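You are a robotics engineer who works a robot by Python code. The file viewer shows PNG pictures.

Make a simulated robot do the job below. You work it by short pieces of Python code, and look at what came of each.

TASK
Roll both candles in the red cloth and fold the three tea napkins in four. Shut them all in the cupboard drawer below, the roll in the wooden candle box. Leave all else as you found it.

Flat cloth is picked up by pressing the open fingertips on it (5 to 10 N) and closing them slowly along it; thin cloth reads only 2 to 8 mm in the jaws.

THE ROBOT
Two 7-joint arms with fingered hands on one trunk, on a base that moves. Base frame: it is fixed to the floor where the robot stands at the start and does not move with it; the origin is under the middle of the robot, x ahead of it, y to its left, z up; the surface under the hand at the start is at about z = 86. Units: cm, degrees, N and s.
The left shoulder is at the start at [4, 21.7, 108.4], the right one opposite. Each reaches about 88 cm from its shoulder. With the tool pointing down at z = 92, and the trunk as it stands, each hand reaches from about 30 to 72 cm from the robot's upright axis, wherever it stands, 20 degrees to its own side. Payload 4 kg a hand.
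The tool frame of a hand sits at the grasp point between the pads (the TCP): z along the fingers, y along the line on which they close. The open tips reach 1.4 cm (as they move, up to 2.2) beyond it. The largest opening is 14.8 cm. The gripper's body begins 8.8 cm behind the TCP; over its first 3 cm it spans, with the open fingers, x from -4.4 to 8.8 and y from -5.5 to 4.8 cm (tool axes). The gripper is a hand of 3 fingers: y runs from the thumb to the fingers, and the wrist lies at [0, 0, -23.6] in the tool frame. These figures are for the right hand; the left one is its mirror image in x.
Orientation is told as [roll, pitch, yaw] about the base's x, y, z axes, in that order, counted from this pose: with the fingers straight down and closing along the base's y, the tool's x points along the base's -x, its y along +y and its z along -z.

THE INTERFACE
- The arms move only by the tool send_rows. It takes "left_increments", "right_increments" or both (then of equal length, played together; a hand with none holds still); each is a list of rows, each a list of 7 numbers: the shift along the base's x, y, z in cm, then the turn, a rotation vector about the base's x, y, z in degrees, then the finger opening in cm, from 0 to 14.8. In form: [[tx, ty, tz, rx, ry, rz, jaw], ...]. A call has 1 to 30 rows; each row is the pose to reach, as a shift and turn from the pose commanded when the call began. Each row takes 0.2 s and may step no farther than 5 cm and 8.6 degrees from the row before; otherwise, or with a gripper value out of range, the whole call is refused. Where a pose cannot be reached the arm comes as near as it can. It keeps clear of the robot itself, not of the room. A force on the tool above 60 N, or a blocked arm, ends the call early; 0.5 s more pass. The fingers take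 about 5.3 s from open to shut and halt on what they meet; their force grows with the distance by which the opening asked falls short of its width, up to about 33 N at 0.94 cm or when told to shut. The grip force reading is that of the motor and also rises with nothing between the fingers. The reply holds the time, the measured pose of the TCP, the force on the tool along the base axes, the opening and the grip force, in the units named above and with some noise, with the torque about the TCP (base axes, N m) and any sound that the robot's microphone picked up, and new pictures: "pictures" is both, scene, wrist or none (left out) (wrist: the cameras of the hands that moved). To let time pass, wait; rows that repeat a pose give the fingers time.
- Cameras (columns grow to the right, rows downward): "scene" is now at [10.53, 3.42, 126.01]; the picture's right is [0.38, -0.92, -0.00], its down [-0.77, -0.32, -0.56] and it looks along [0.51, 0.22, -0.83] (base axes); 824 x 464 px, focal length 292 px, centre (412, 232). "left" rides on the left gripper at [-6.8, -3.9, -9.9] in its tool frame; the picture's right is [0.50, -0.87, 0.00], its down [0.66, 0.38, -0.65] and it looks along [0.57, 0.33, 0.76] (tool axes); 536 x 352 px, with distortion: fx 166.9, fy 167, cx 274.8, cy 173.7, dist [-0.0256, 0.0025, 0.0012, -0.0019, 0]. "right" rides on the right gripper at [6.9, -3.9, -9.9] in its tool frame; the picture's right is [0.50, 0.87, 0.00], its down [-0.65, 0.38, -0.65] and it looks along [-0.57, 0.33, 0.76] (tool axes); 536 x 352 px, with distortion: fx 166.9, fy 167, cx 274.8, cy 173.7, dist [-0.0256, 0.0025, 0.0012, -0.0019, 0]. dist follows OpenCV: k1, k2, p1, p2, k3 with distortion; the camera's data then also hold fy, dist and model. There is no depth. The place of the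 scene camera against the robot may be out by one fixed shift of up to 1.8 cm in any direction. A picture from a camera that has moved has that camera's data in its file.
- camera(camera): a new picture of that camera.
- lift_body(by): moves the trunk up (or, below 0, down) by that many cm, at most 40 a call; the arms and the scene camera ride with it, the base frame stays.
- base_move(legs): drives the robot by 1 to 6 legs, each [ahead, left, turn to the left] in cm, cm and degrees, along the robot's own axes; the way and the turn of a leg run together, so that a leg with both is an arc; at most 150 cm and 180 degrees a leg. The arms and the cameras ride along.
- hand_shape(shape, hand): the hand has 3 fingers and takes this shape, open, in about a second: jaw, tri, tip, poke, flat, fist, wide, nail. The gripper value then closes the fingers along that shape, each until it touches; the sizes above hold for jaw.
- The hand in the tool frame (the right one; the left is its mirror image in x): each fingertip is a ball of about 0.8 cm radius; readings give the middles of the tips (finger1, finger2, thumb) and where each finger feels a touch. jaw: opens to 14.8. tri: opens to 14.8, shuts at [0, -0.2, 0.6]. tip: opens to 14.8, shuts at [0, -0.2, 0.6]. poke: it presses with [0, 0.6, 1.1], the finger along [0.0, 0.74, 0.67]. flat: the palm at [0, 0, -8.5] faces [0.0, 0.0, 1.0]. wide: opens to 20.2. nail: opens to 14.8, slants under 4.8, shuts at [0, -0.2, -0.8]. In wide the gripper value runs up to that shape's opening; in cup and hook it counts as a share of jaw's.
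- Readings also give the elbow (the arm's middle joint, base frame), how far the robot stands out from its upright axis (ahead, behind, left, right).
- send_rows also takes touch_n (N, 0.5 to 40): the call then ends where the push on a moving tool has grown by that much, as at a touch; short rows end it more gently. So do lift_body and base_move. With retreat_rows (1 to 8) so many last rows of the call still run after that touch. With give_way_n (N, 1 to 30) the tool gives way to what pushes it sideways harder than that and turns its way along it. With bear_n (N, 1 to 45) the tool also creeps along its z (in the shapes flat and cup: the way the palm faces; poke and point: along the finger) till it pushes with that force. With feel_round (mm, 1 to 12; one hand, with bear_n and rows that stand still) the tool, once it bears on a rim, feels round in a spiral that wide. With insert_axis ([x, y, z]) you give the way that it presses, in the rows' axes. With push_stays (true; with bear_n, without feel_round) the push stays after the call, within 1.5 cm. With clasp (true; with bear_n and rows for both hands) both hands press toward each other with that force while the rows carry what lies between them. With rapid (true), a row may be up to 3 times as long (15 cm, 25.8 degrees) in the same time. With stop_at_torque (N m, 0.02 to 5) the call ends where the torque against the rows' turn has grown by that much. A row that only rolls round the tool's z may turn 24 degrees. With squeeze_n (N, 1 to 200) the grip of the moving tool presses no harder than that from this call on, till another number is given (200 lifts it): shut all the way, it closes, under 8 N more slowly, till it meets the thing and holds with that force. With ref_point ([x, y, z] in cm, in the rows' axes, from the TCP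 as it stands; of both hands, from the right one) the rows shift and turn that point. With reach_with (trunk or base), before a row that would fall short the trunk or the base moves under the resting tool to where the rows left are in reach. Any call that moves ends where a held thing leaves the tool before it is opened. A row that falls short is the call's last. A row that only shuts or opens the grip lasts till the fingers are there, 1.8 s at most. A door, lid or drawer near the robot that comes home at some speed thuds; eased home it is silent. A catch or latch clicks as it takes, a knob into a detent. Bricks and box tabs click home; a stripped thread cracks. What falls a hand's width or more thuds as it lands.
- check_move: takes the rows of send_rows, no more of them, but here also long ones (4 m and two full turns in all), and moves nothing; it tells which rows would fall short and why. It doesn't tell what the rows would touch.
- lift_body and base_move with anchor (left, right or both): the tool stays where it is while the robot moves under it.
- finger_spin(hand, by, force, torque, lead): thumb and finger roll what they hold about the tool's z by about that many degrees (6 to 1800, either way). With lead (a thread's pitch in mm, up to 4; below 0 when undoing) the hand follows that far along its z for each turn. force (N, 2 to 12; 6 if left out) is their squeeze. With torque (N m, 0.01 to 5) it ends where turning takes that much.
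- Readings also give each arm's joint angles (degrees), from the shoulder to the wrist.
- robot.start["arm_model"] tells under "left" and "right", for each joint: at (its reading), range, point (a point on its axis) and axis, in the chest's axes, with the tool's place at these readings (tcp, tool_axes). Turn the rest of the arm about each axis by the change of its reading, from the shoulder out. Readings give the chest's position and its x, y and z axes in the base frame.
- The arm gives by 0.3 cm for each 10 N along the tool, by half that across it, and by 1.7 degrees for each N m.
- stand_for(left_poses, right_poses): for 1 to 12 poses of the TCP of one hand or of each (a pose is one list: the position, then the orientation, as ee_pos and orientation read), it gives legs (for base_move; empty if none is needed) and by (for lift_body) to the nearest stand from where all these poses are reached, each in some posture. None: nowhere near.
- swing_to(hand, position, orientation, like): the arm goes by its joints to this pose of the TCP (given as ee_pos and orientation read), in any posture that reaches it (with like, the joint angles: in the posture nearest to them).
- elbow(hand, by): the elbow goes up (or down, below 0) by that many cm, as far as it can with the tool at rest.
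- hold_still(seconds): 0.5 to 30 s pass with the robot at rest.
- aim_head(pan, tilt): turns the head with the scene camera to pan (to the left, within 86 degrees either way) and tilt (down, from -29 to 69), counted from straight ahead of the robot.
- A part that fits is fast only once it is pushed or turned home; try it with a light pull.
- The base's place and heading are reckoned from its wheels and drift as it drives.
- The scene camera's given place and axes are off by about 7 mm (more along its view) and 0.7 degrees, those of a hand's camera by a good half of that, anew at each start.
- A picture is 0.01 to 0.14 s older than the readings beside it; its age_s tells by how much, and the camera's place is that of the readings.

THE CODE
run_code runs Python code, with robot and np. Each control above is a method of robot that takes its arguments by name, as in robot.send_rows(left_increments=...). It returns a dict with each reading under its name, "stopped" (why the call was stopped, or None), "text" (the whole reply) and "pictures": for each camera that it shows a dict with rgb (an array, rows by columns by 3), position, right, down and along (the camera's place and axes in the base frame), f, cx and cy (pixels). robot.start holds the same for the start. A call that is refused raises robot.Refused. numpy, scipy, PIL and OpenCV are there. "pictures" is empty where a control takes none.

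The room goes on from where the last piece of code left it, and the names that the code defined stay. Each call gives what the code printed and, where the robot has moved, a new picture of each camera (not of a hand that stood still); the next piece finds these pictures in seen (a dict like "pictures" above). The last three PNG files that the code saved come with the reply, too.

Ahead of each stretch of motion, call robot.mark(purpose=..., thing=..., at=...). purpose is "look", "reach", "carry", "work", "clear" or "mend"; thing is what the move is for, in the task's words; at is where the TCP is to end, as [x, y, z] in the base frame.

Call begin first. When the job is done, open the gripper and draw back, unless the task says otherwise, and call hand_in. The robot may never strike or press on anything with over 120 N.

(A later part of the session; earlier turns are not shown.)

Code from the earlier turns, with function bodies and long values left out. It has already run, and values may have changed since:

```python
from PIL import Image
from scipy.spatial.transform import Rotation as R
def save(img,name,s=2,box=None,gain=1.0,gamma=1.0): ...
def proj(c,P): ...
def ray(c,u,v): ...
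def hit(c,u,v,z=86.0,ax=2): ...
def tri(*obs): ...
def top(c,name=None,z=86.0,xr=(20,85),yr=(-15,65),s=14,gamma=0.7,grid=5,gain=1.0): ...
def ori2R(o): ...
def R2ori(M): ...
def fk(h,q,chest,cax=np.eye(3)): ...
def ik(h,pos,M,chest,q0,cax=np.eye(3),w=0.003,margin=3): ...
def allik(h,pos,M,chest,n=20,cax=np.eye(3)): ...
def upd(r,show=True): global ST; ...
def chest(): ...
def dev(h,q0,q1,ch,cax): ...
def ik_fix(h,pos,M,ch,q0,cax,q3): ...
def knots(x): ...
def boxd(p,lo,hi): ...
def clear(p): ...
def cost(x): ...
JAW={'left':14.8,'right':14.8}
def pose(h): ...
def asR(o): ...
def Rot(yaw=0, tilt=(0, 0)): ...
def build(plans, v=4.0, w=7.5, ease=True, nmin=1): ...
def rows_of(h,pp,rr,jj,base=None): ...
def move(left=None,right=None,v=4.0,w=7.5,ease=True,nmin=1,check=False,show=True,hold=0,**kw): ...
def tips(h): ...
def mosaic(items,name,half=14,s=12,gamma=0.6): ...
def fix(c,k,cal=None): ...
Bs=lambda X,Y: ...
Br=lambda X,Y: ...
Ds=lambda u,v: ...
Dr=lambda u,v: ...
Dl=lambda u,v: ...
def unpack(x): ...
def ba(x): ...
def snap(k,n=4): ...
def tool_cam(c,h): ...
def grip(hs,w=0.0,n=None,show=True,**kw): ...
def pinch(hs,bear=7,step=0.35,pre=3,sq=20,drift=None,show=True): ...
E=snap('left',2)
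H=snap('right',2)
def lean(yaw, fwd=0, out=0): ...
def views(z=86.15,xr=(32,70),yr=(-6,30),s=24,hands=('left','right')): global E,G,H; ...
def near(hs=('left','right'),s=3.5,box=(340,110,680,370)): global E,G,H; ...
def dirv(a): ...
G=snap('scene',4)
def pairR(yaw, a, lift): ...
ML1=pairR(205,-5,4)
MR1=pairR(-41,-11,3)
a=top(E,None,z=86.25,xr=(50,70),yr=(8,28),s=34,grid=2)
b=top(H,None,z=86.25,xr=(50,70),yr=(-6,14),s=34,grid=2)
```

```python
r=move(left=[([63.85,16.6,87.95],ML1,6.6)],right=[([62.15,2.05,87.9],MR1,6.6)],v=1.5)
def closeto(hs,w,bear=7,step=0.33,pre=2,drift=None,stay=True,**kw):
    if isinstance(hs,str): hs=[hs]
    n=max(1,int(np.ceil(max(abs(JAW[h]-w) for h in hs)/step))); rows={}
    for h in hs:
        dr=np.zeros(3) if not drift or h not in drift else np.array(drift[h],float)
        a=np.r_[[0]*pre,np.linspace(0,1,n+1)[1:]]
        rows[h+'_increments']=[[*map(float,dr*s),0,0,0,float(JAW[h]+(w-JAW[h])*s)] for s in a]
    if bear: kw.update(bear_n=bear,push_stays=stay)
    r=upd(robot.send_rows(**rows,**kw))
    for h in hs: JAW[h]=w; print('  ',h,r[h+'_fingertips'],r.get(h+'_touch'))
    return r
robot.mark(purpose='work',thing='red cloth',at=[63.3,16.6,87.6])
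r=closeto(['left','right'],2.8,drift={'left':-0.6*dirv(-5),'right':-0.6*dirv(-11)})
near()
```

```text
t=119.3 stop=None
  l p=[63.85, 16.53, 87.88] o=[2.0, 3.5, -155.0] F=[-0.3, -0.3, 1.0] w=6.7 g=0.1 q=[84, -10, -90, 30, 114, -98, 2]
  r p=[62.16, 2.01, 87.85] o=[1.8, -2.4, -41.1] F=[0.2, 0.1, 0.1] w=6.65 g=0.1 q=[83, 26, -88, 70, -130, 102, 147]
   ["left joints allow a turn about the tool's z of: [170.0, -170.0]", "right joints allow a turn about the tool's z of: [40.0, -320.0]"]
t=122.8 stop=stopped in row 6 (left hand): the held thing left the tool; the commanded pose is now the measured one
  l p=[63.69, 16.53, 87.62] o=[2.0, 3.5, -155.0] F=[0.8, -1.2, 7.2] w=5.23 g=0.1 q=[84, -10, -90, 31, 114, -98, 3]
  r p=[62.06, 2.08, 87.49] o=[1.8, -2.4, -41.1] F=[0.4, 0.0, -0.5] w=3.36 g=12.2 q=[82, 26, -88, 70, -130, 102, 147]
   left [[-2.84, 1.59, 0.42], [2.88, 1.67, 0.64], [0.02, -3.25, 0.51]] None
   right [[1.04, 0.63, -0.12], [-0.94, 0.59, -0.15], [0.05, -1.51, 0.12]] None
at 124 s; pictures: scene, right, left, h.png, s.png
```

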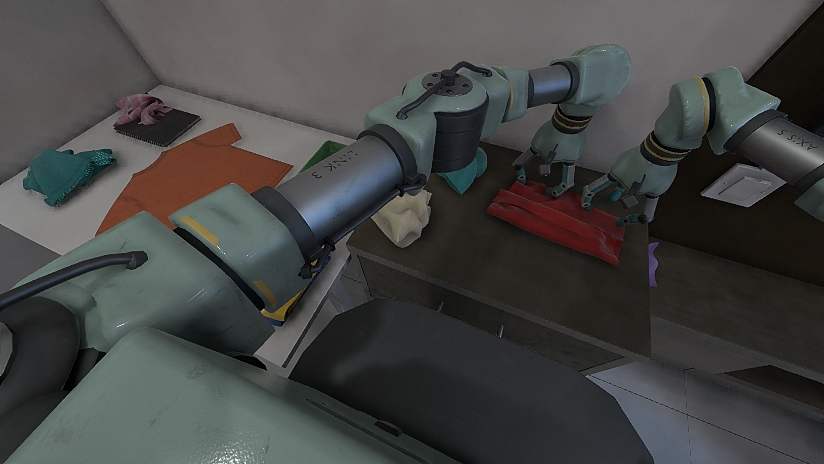

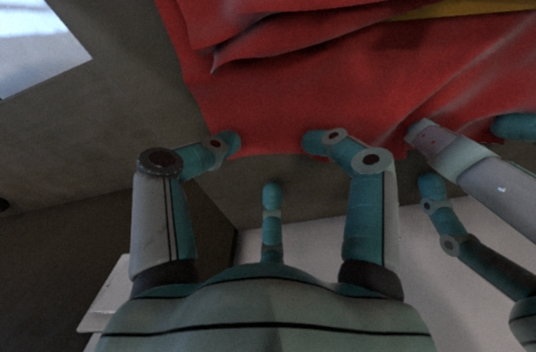

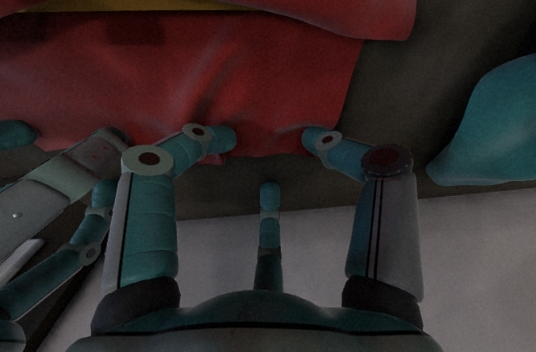

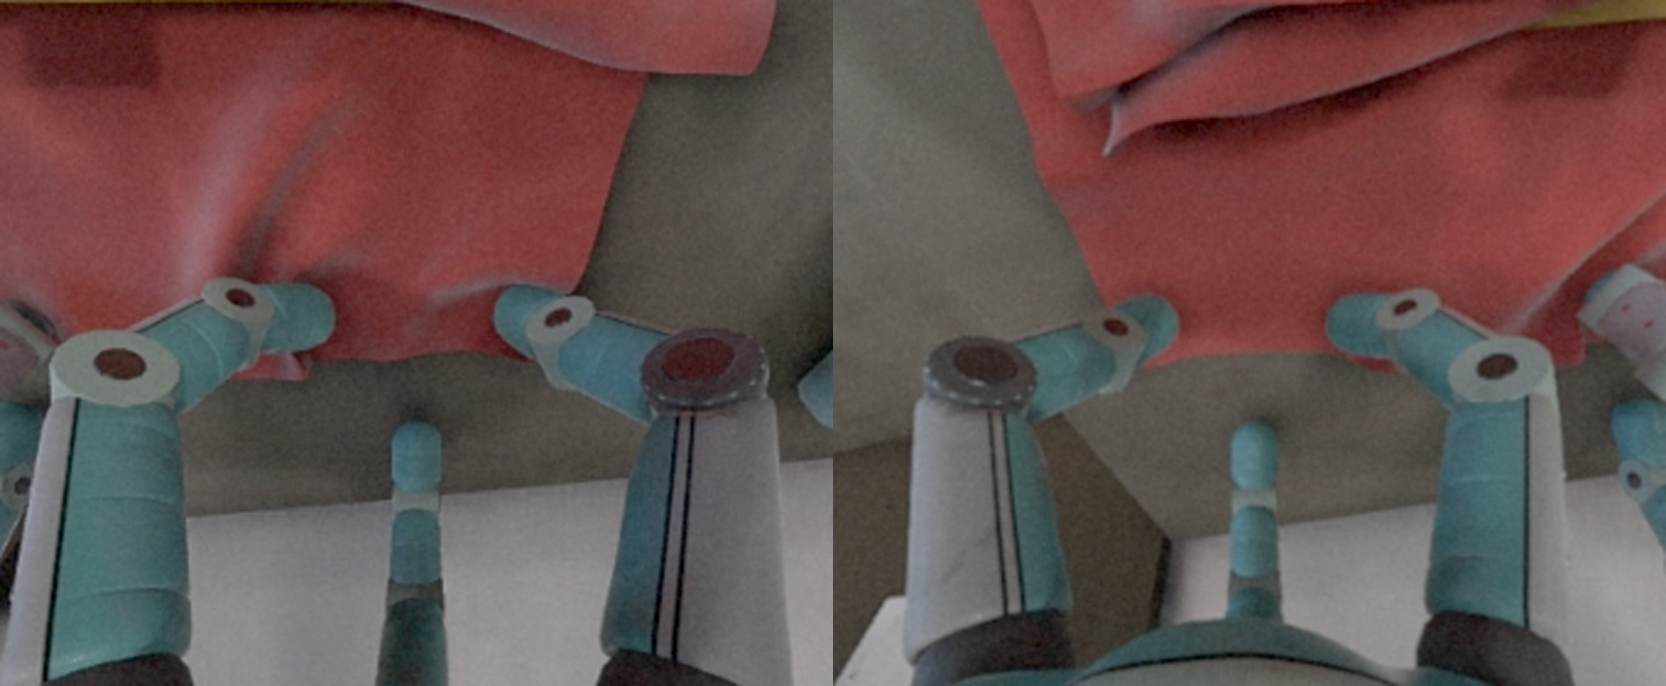

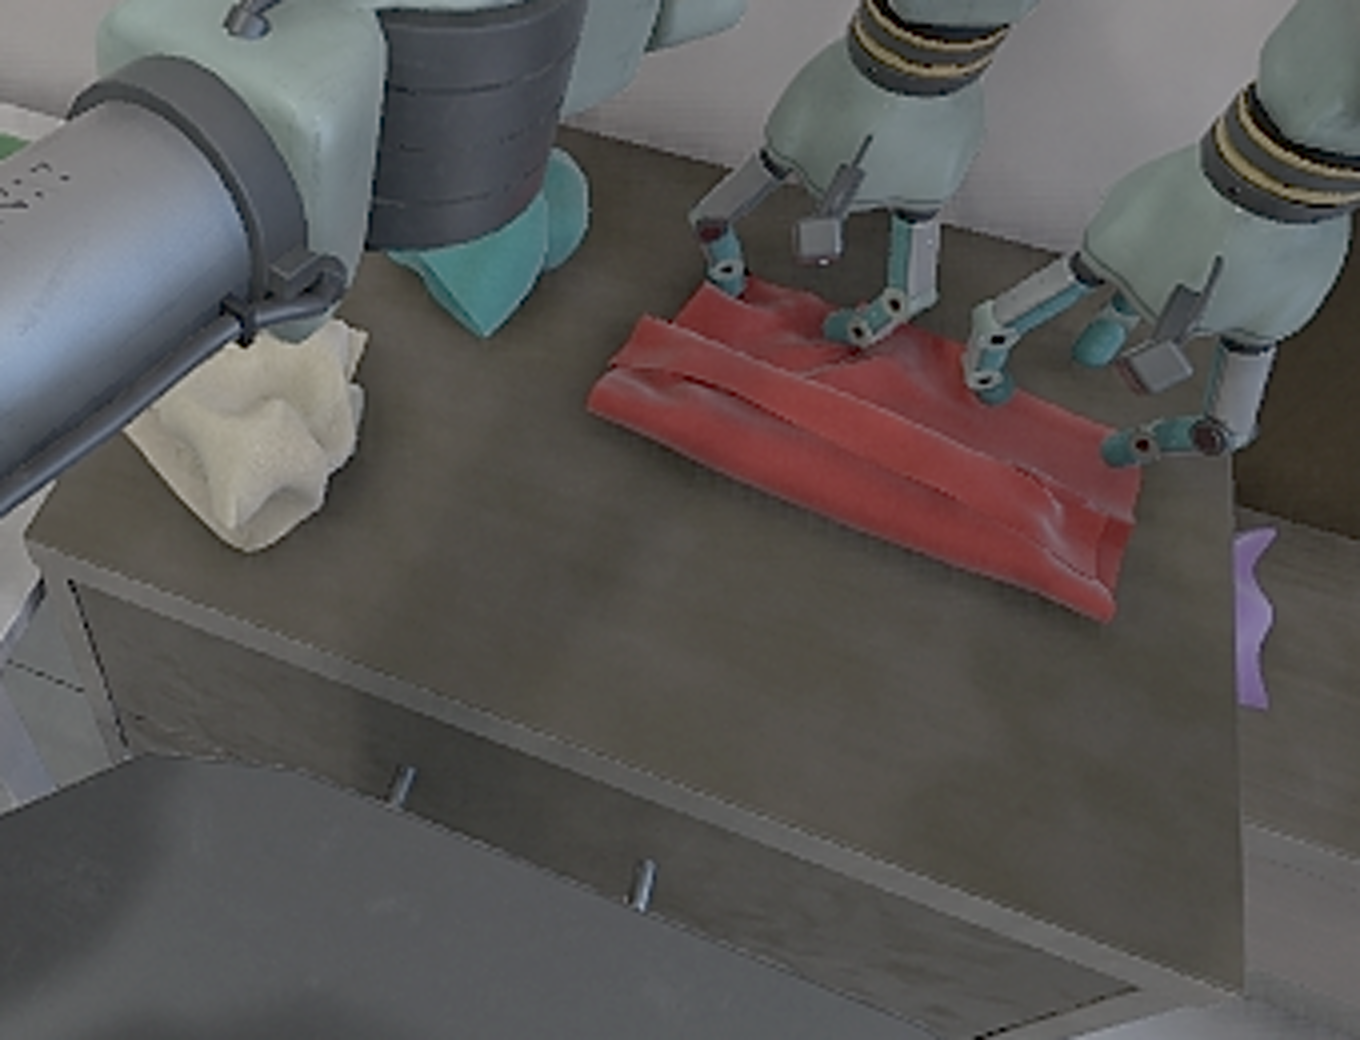

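```python
print(r['text'])
r2=robot.camera(camera='right'); print(r2['text'])
```

```text
time_s: 122.8
left_ee_pos: [63.69, 16.53, 87.62]
left_orientation: [2.0, 3.5, -155.0]
left_ft_force: [0.8, -1.2, 7.2]
left_wrist_torque: [0.18, 0.11, 0.0]
left_width: 5.23
left_gripper_force: 0.1
left_shape: jaw
left_fingertips: [[-2.84, 1.59, 0.42], [2.88, 1.67, 0.64], [0.02, -3.25, 0.51]]
left_joint angles: [84.1, -10.2, -90.6, 31.3, 114.1, -98.1, 3.1]
left_elbow: [37.8, 31.4, 114.0]
right_ee_pos: [62.06, 2.08, 87.49]
right_orientation: [1.8, -2.4, -41.1]
right_ft_force: [0.4, 0.0, -0.5]
right_wrist_torque: [0.01, 0.07, 0.0]
right_width: 3.36
right_gripper_force: 12.2
right_shape: jaw
right_fingertips: [[1.04, 0.63, -0.12], [-0.94, 0.59, -0.15], [0.05, -1.51, 0.12]]
right_joint angles: [82.6, 26.7, -88.0, 70.5, -130.1, 102.0, 147.2]
right_elbow: [39.4, -16.2, 113.4]
left joints allow a turn about the tool's z of: [170.0, -170.0]
right joints allow a turn about the tool's z of: [40.0, -320.0]
trunk travel left (down, up): [-34.7, 15.9]
robot x, y, heading: [-0.54, 16.5, 3.5]
stands out: [71.0, 28.0, 28.0, 42.0]
chest position: [0.06, 16.56, 117.56]
chest axes: [[0.9979, 0.0649, -0.0049], [-0.0649, 0.9979, 0.0012], [0.0049, -0.0009, 1.0]]
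head pan, tilt: [22.6, 55.9]
stopped in row 6 (left hand): the held thing left the tool; the commanded pose is now the measured one
taken
at 124 s; pictures: none, as the robot has not moved
```

```python
JAW['left']=5.3; JAW['right']=5.3
robot.mark(purpose='mend',thing='red cloth',at=[62.5,3.1,87.8])
MR1=pairR(-41,-11,2)
r=move(left=[([63.4,16.8,89.3],None,5.3),([62.5,22,90],None,5.3)],right=[([62.0,2.1,88.9],None,5.6),([62.4,3.0,88.9],MR1,8.4)],v=1.5)
near()
top(H,'t.png',z=86.25,xr=(50,70),yr=(-6,22),s=34,grid=2); print(tips('right'))
```

```text
t=126.6 stop=None
  l p=[62.52, 22.0, 89.68] o=[2.0, 3.5, -155.0] F=[-0.6, -0.1, 0.3] w=5.33 g=0.0 q=[86, 3, -90, 52, 115, -101, 11]
  r p=[62.46, 3.03, 88.86] o=[0.8, -1.8, -41.1] F=[0.3, -0.1, -0.2] w=8.4 g=0.1 q=[84, 24, -88, 67, -129, 104, 145]
   ["left joints allow a turn about the tool's z of: [180.0, -180.0]", "right joints allow a turn about the tool's z of: [30.0, -320.0]"]
[[60.86  7.72 88.13]
 [67.43  2.1  88.37]
 [59.09 -0.64 88.18]]
at 127 s; pictures: scene, right, left, h.png, s.png, t.png
```

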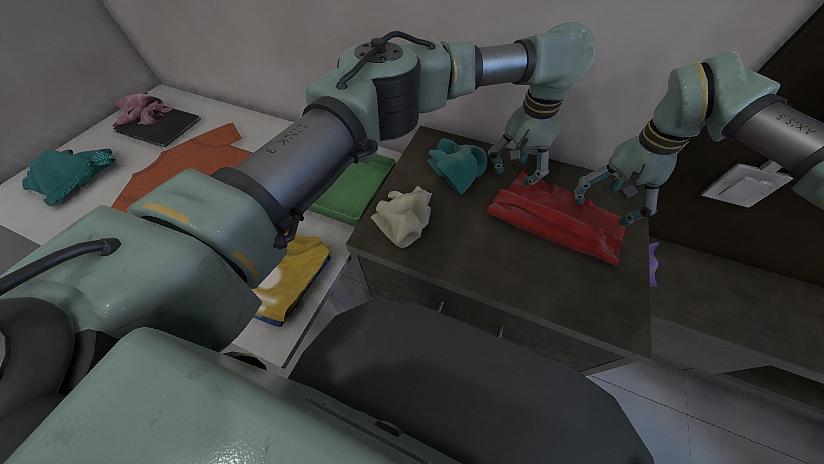

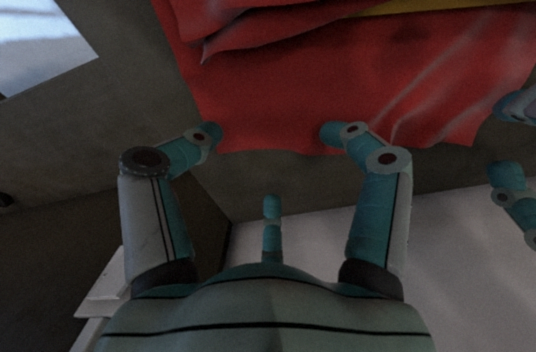

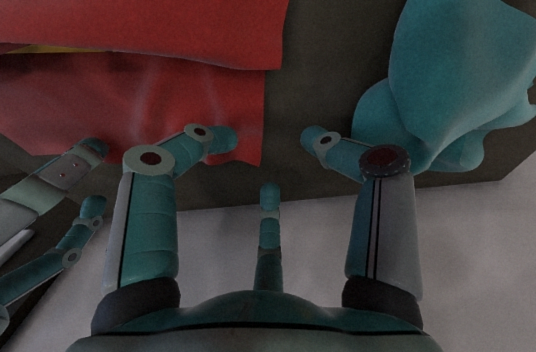

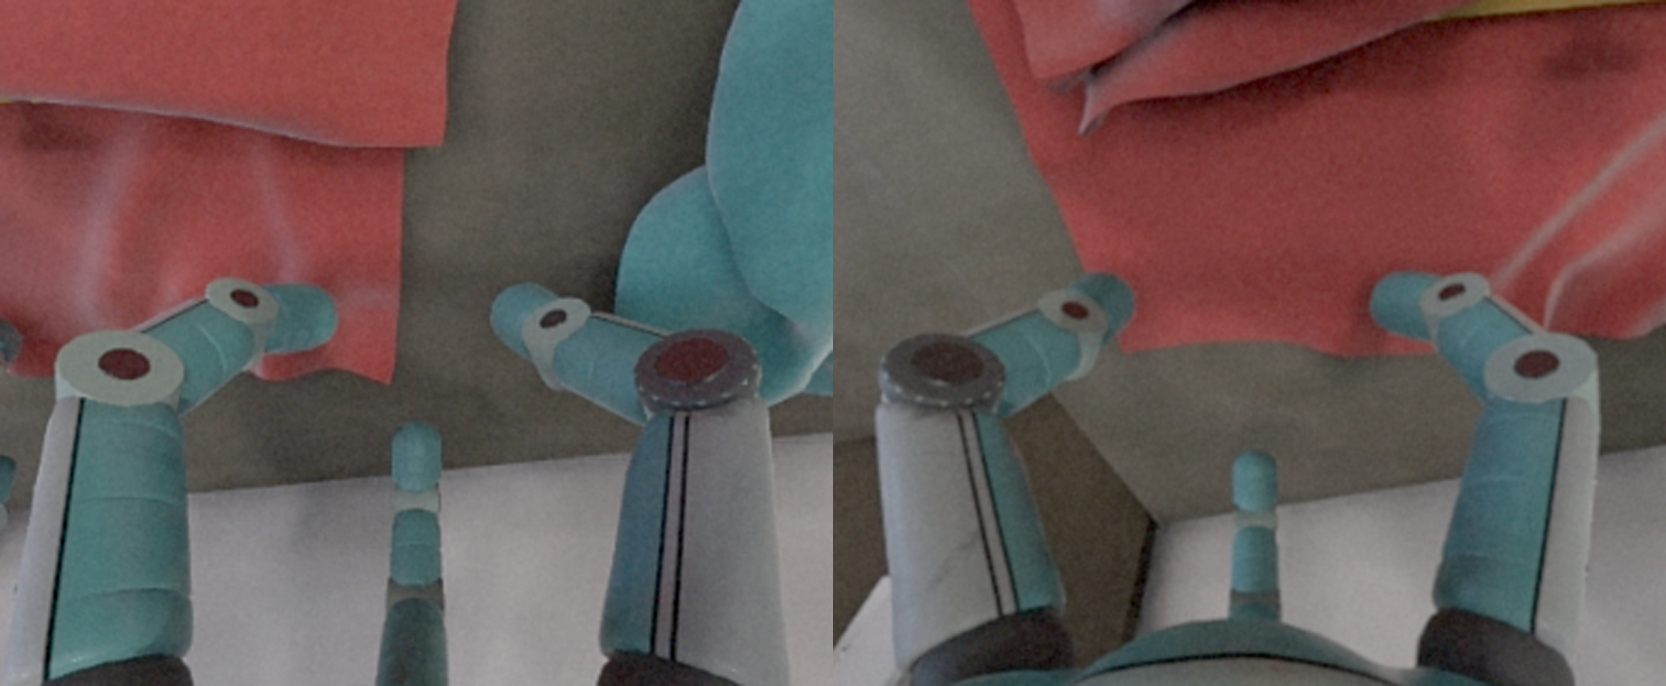

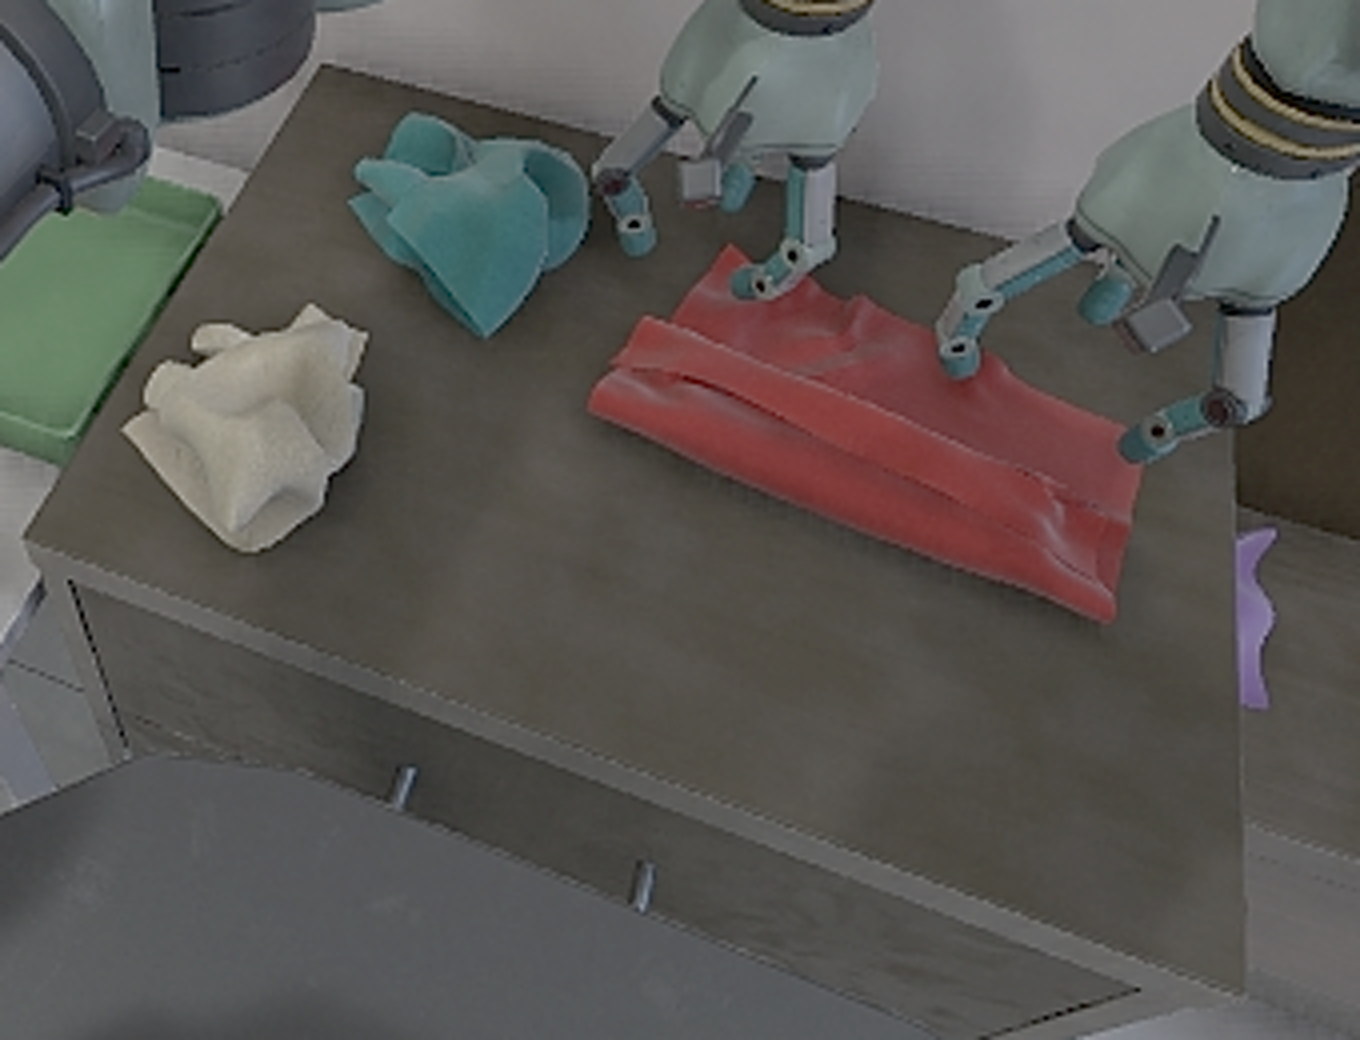

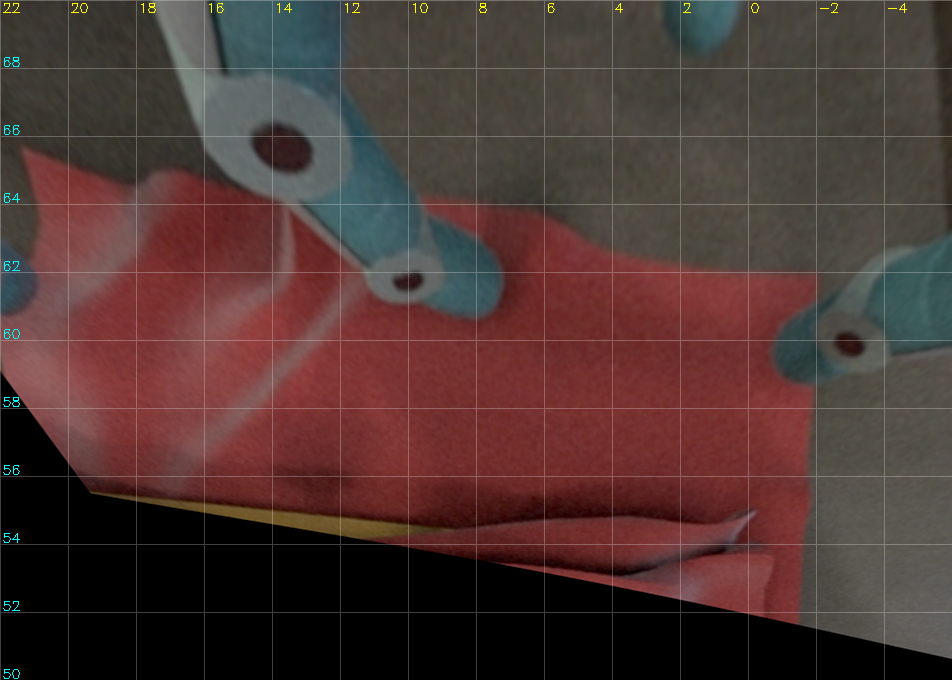

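```python
robot.mark(purpose='work',thing='red cloth',at=[62.4,3.0,87.4])
r=move(right=[([62.45,3.0,87.7],None,None)],v=1.0)
r=upd(robot.send_rows(right_increments=[[0,0,0,0,0,0,8.4]]*4+[[0,0,0,0,0,0,0]],bear_n=8,squeeze_n=5,push_stays=True)); JAW['right']=0
print(r['right_fingertips'],r.get('right_touch'),r.get('right_mean force'))
near()
```

```text
t=127.6 stop=None
  l p=[62.53, 22.02, 89.67] o=[2.0, 3.5, -155.0] F=[-0.5, -0.4, -0.1] w=5.33 g=0.0 q=[86, 3, -90, 52, 115, -101, 11]
  r p=[62.49, 3.0, 87.78] o=[0.8, -1.8, -41.1] F=[0.3, 0.1, -0.8] w=8.4 g=0.1 q=[83, 24, -88, 67, -129, 103, 145]
   ["right joints allow a turn about the tool's z of: [40.0, -320.0]"]
t=132.7 stop=None
  l p=[62.5, 22.02, 89.69] o=[2.0, 3.5, -155.0] F=[-0.3, 0.0, 0.5] w=5.33 g=0.1 q=[86, 2, -90, 51, 115, -101, 11]
  r p=[62.48, 3.07, 87.48] o=[1.0, -1.8, -41.1] F=[-0.8, -0.4, 6.8] w=1.25 g=4.8 q=[82, 24, -88, 67, -129, 102, 145]
[[2.74, 1.53, 0.46], [0.14, 0.28, 0.46], [-0.05, -0.71, 0.53]] None [-0.72, -0.45, 7.49]
at 133 s; pictures: scene, right, h.png, s.png
```

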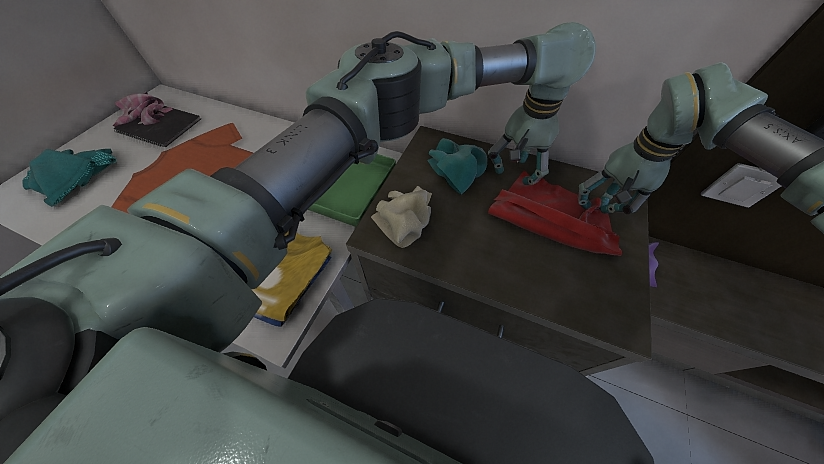

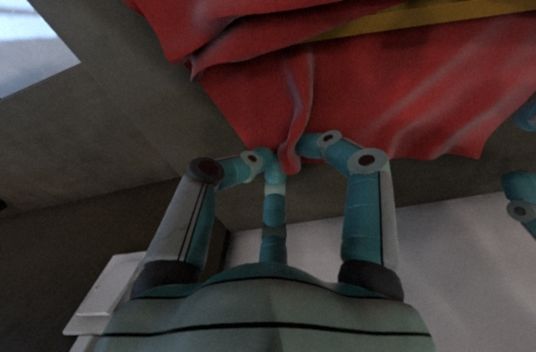

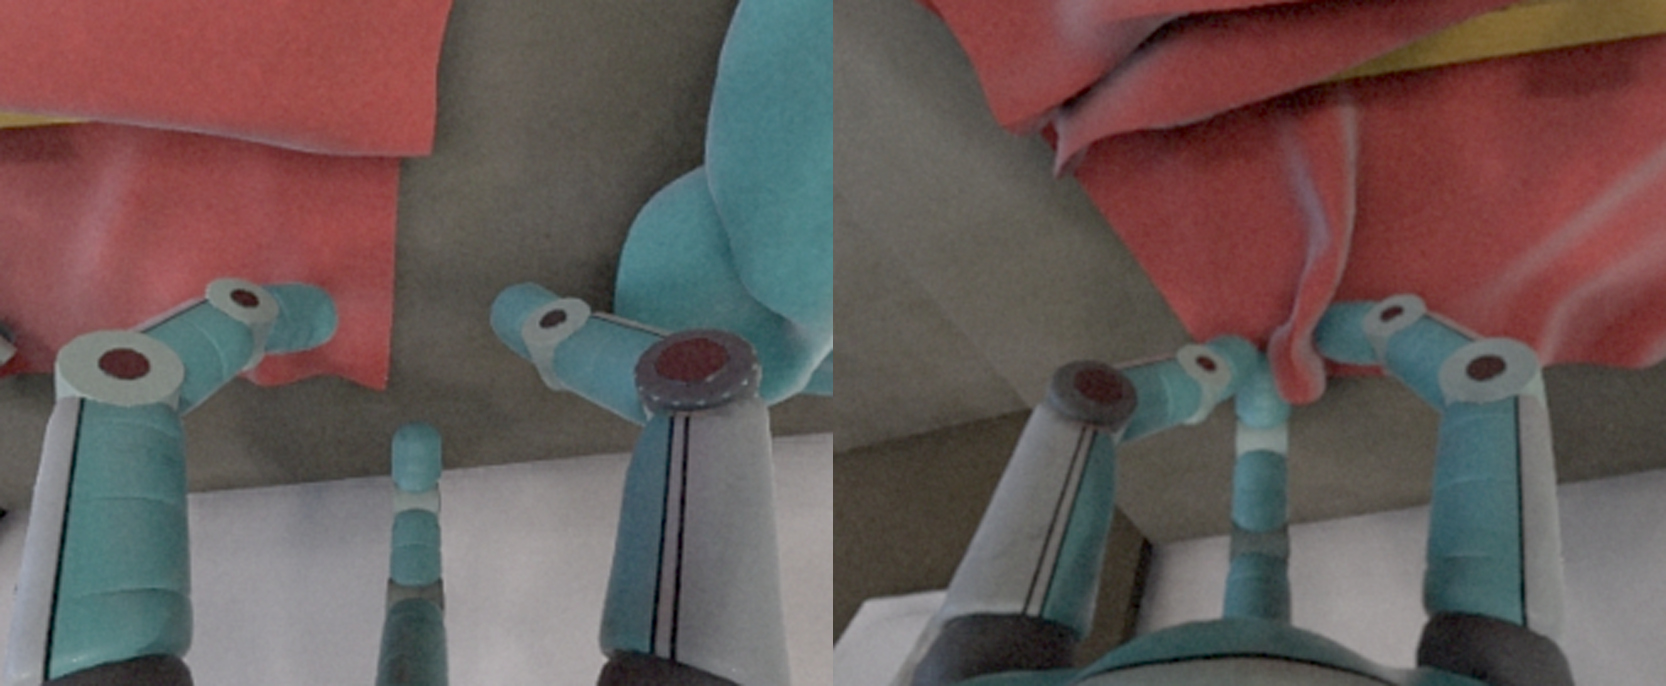

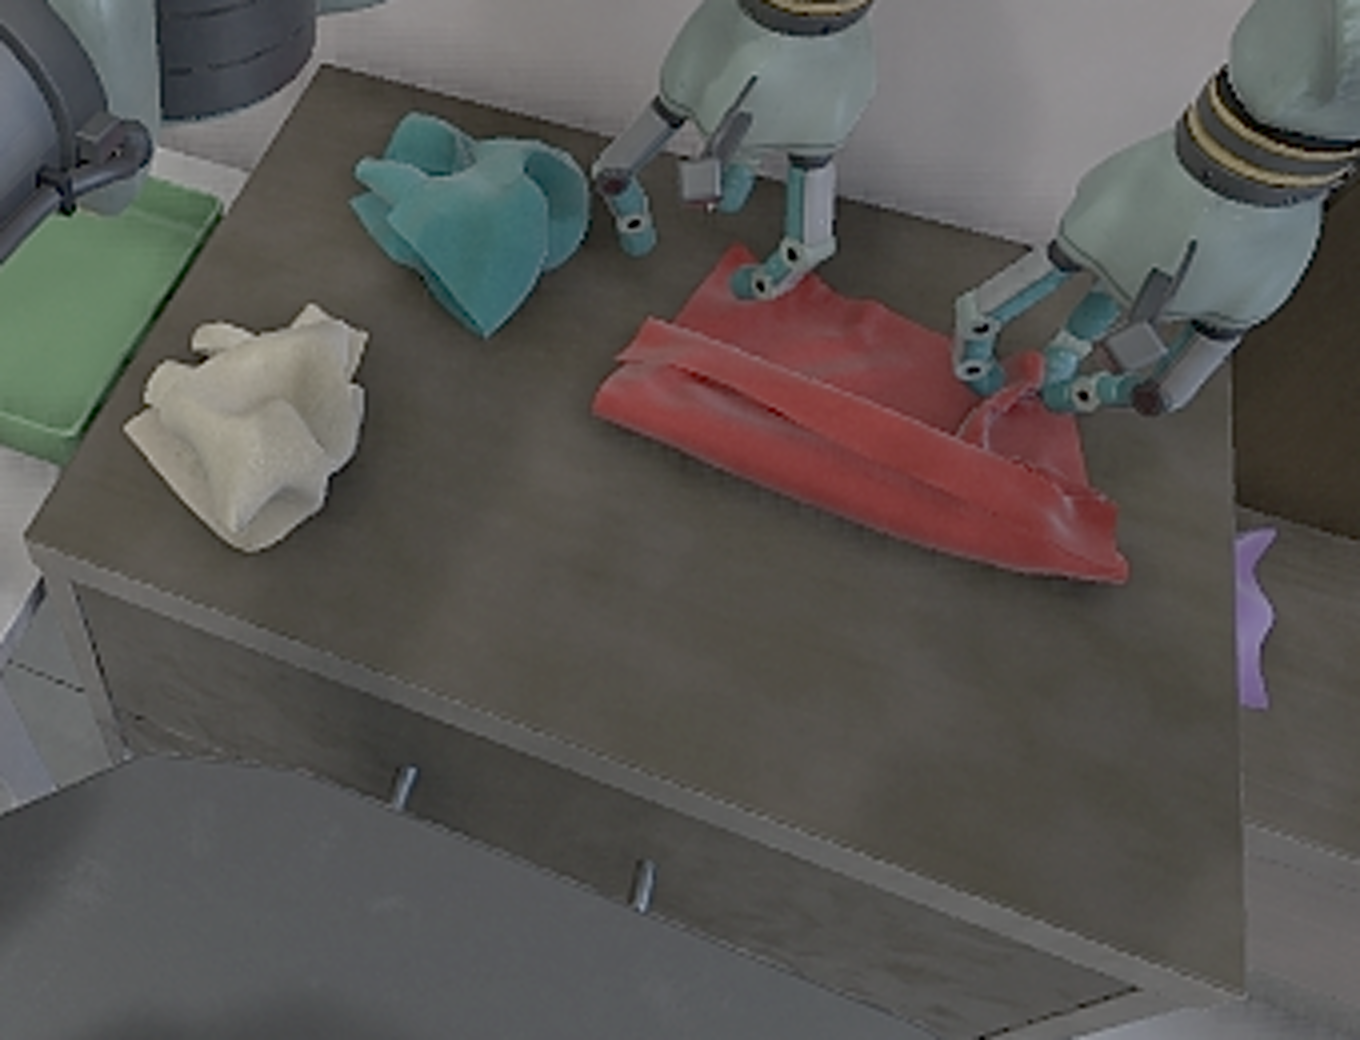

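```python
r=upd(robot.send_rows(right_increments=[[0,0,0.1,0,0,0,0]]*3,squeeze_n=18))
print(r['right_fingertips'],r.get('right_touch'),r.get('right_mean force'))
near()
```

```text
t=133.8 stop=None
  l p=[62.5, 22.03, 89.71] o=[2.0, 3.5, -155.0] F=[-0.5, -0.2, 0.4] w=5.33 g=0.0 q=[86, 3, -90, 51, 115, -101, 11]
  r p=[62.48, 3.07, 87.42] o=[1.0, -1.7, -41.1] F=[-1.1, -0.1, 3.8] w=0.7 g=18.2 q=[82, 24, -88, 67, -129, 102, 145]
[[2.13, 1.16, 0.21], [0.75, 0.34, 0.3], [0.01, -0.34, 0.4]] None [-0.86, -0.26, 3.61]
at 134 s; pictures: scene, right, h.png, s.png
```

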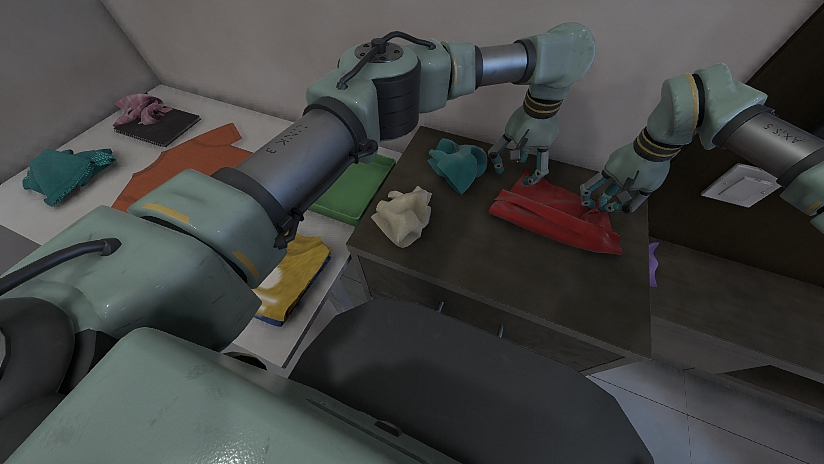

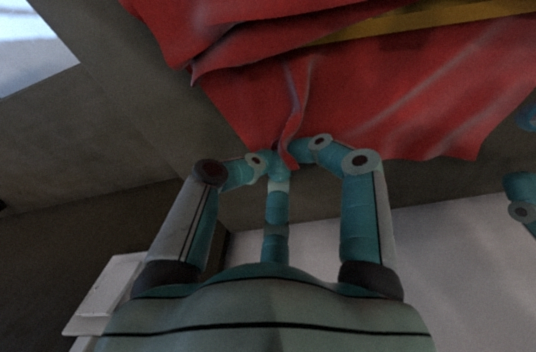

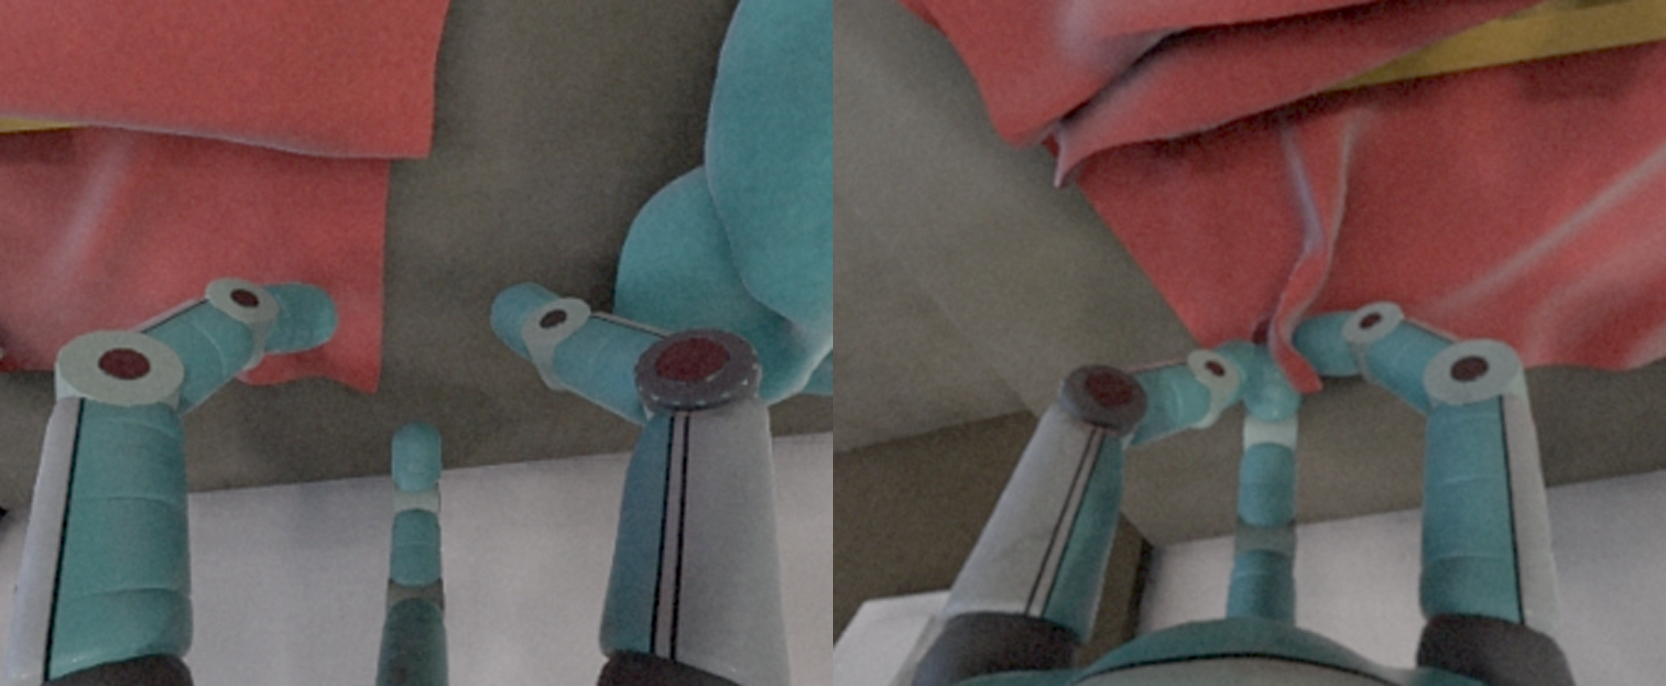

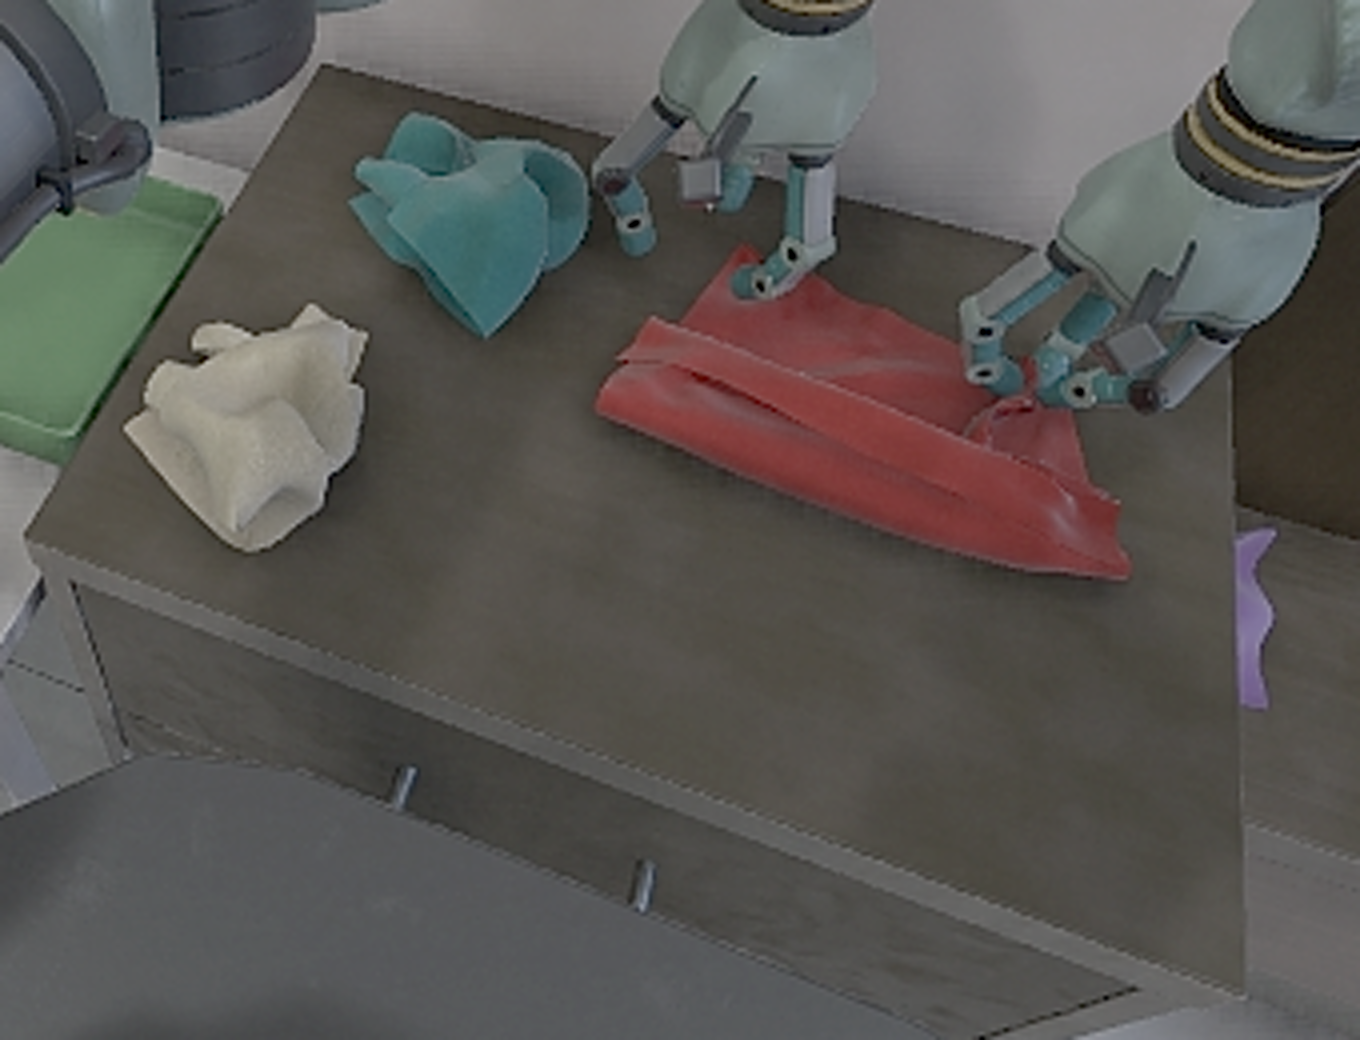

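```python
robot.mark(purpose='work',thing='red cloth',at=[57.5,2.6,93.3])
r=move(right=[([61.6,2.9,90.3],None,None),([57.6,2.4,93.4],lean(-41,6),None)],left=[([63,22.5,90.2],None,5.3),([63,22.8,91],None,5.3)],v=1.0)
print(r['right_fingertips'])
near()
```

```text
t=135.9 stop=stopped in row 9 (right hand): the held thing left the tool; the commanded pose is now the measured one
  l p=[63.0, 22.75, 90.76] o=[2.0, 3.5, -155.0] F=[0.4, -0.9, 0.4] w=5.33 g=0.1 q=[86, 3, -89, 50, 116, -102, 10]
  r p=[58.74, 2.42, 92.65] o=[3.0, -4.1, -41.1] F=[1.0, 0.2, -0.5] w=0.07 g=17.5 q=[87, 31, -87, 85, -131, 107, 154]
   ["left joints allow a turn about the tool's z of: [180.0, -180.0]", "right joints allow a turn about the tool's z of: [40.0, -330.0]", 'stopped in row 9 (right hand): the held thing left the tool; the commanded pose is now the measured one']
[[2.21, 1.35, 0.49], [0.55, 0.48, 0.44], [-0.06, -0.37, 0.75]]
at 139 s; pictures: scene, right, left, h.png, s.png
```

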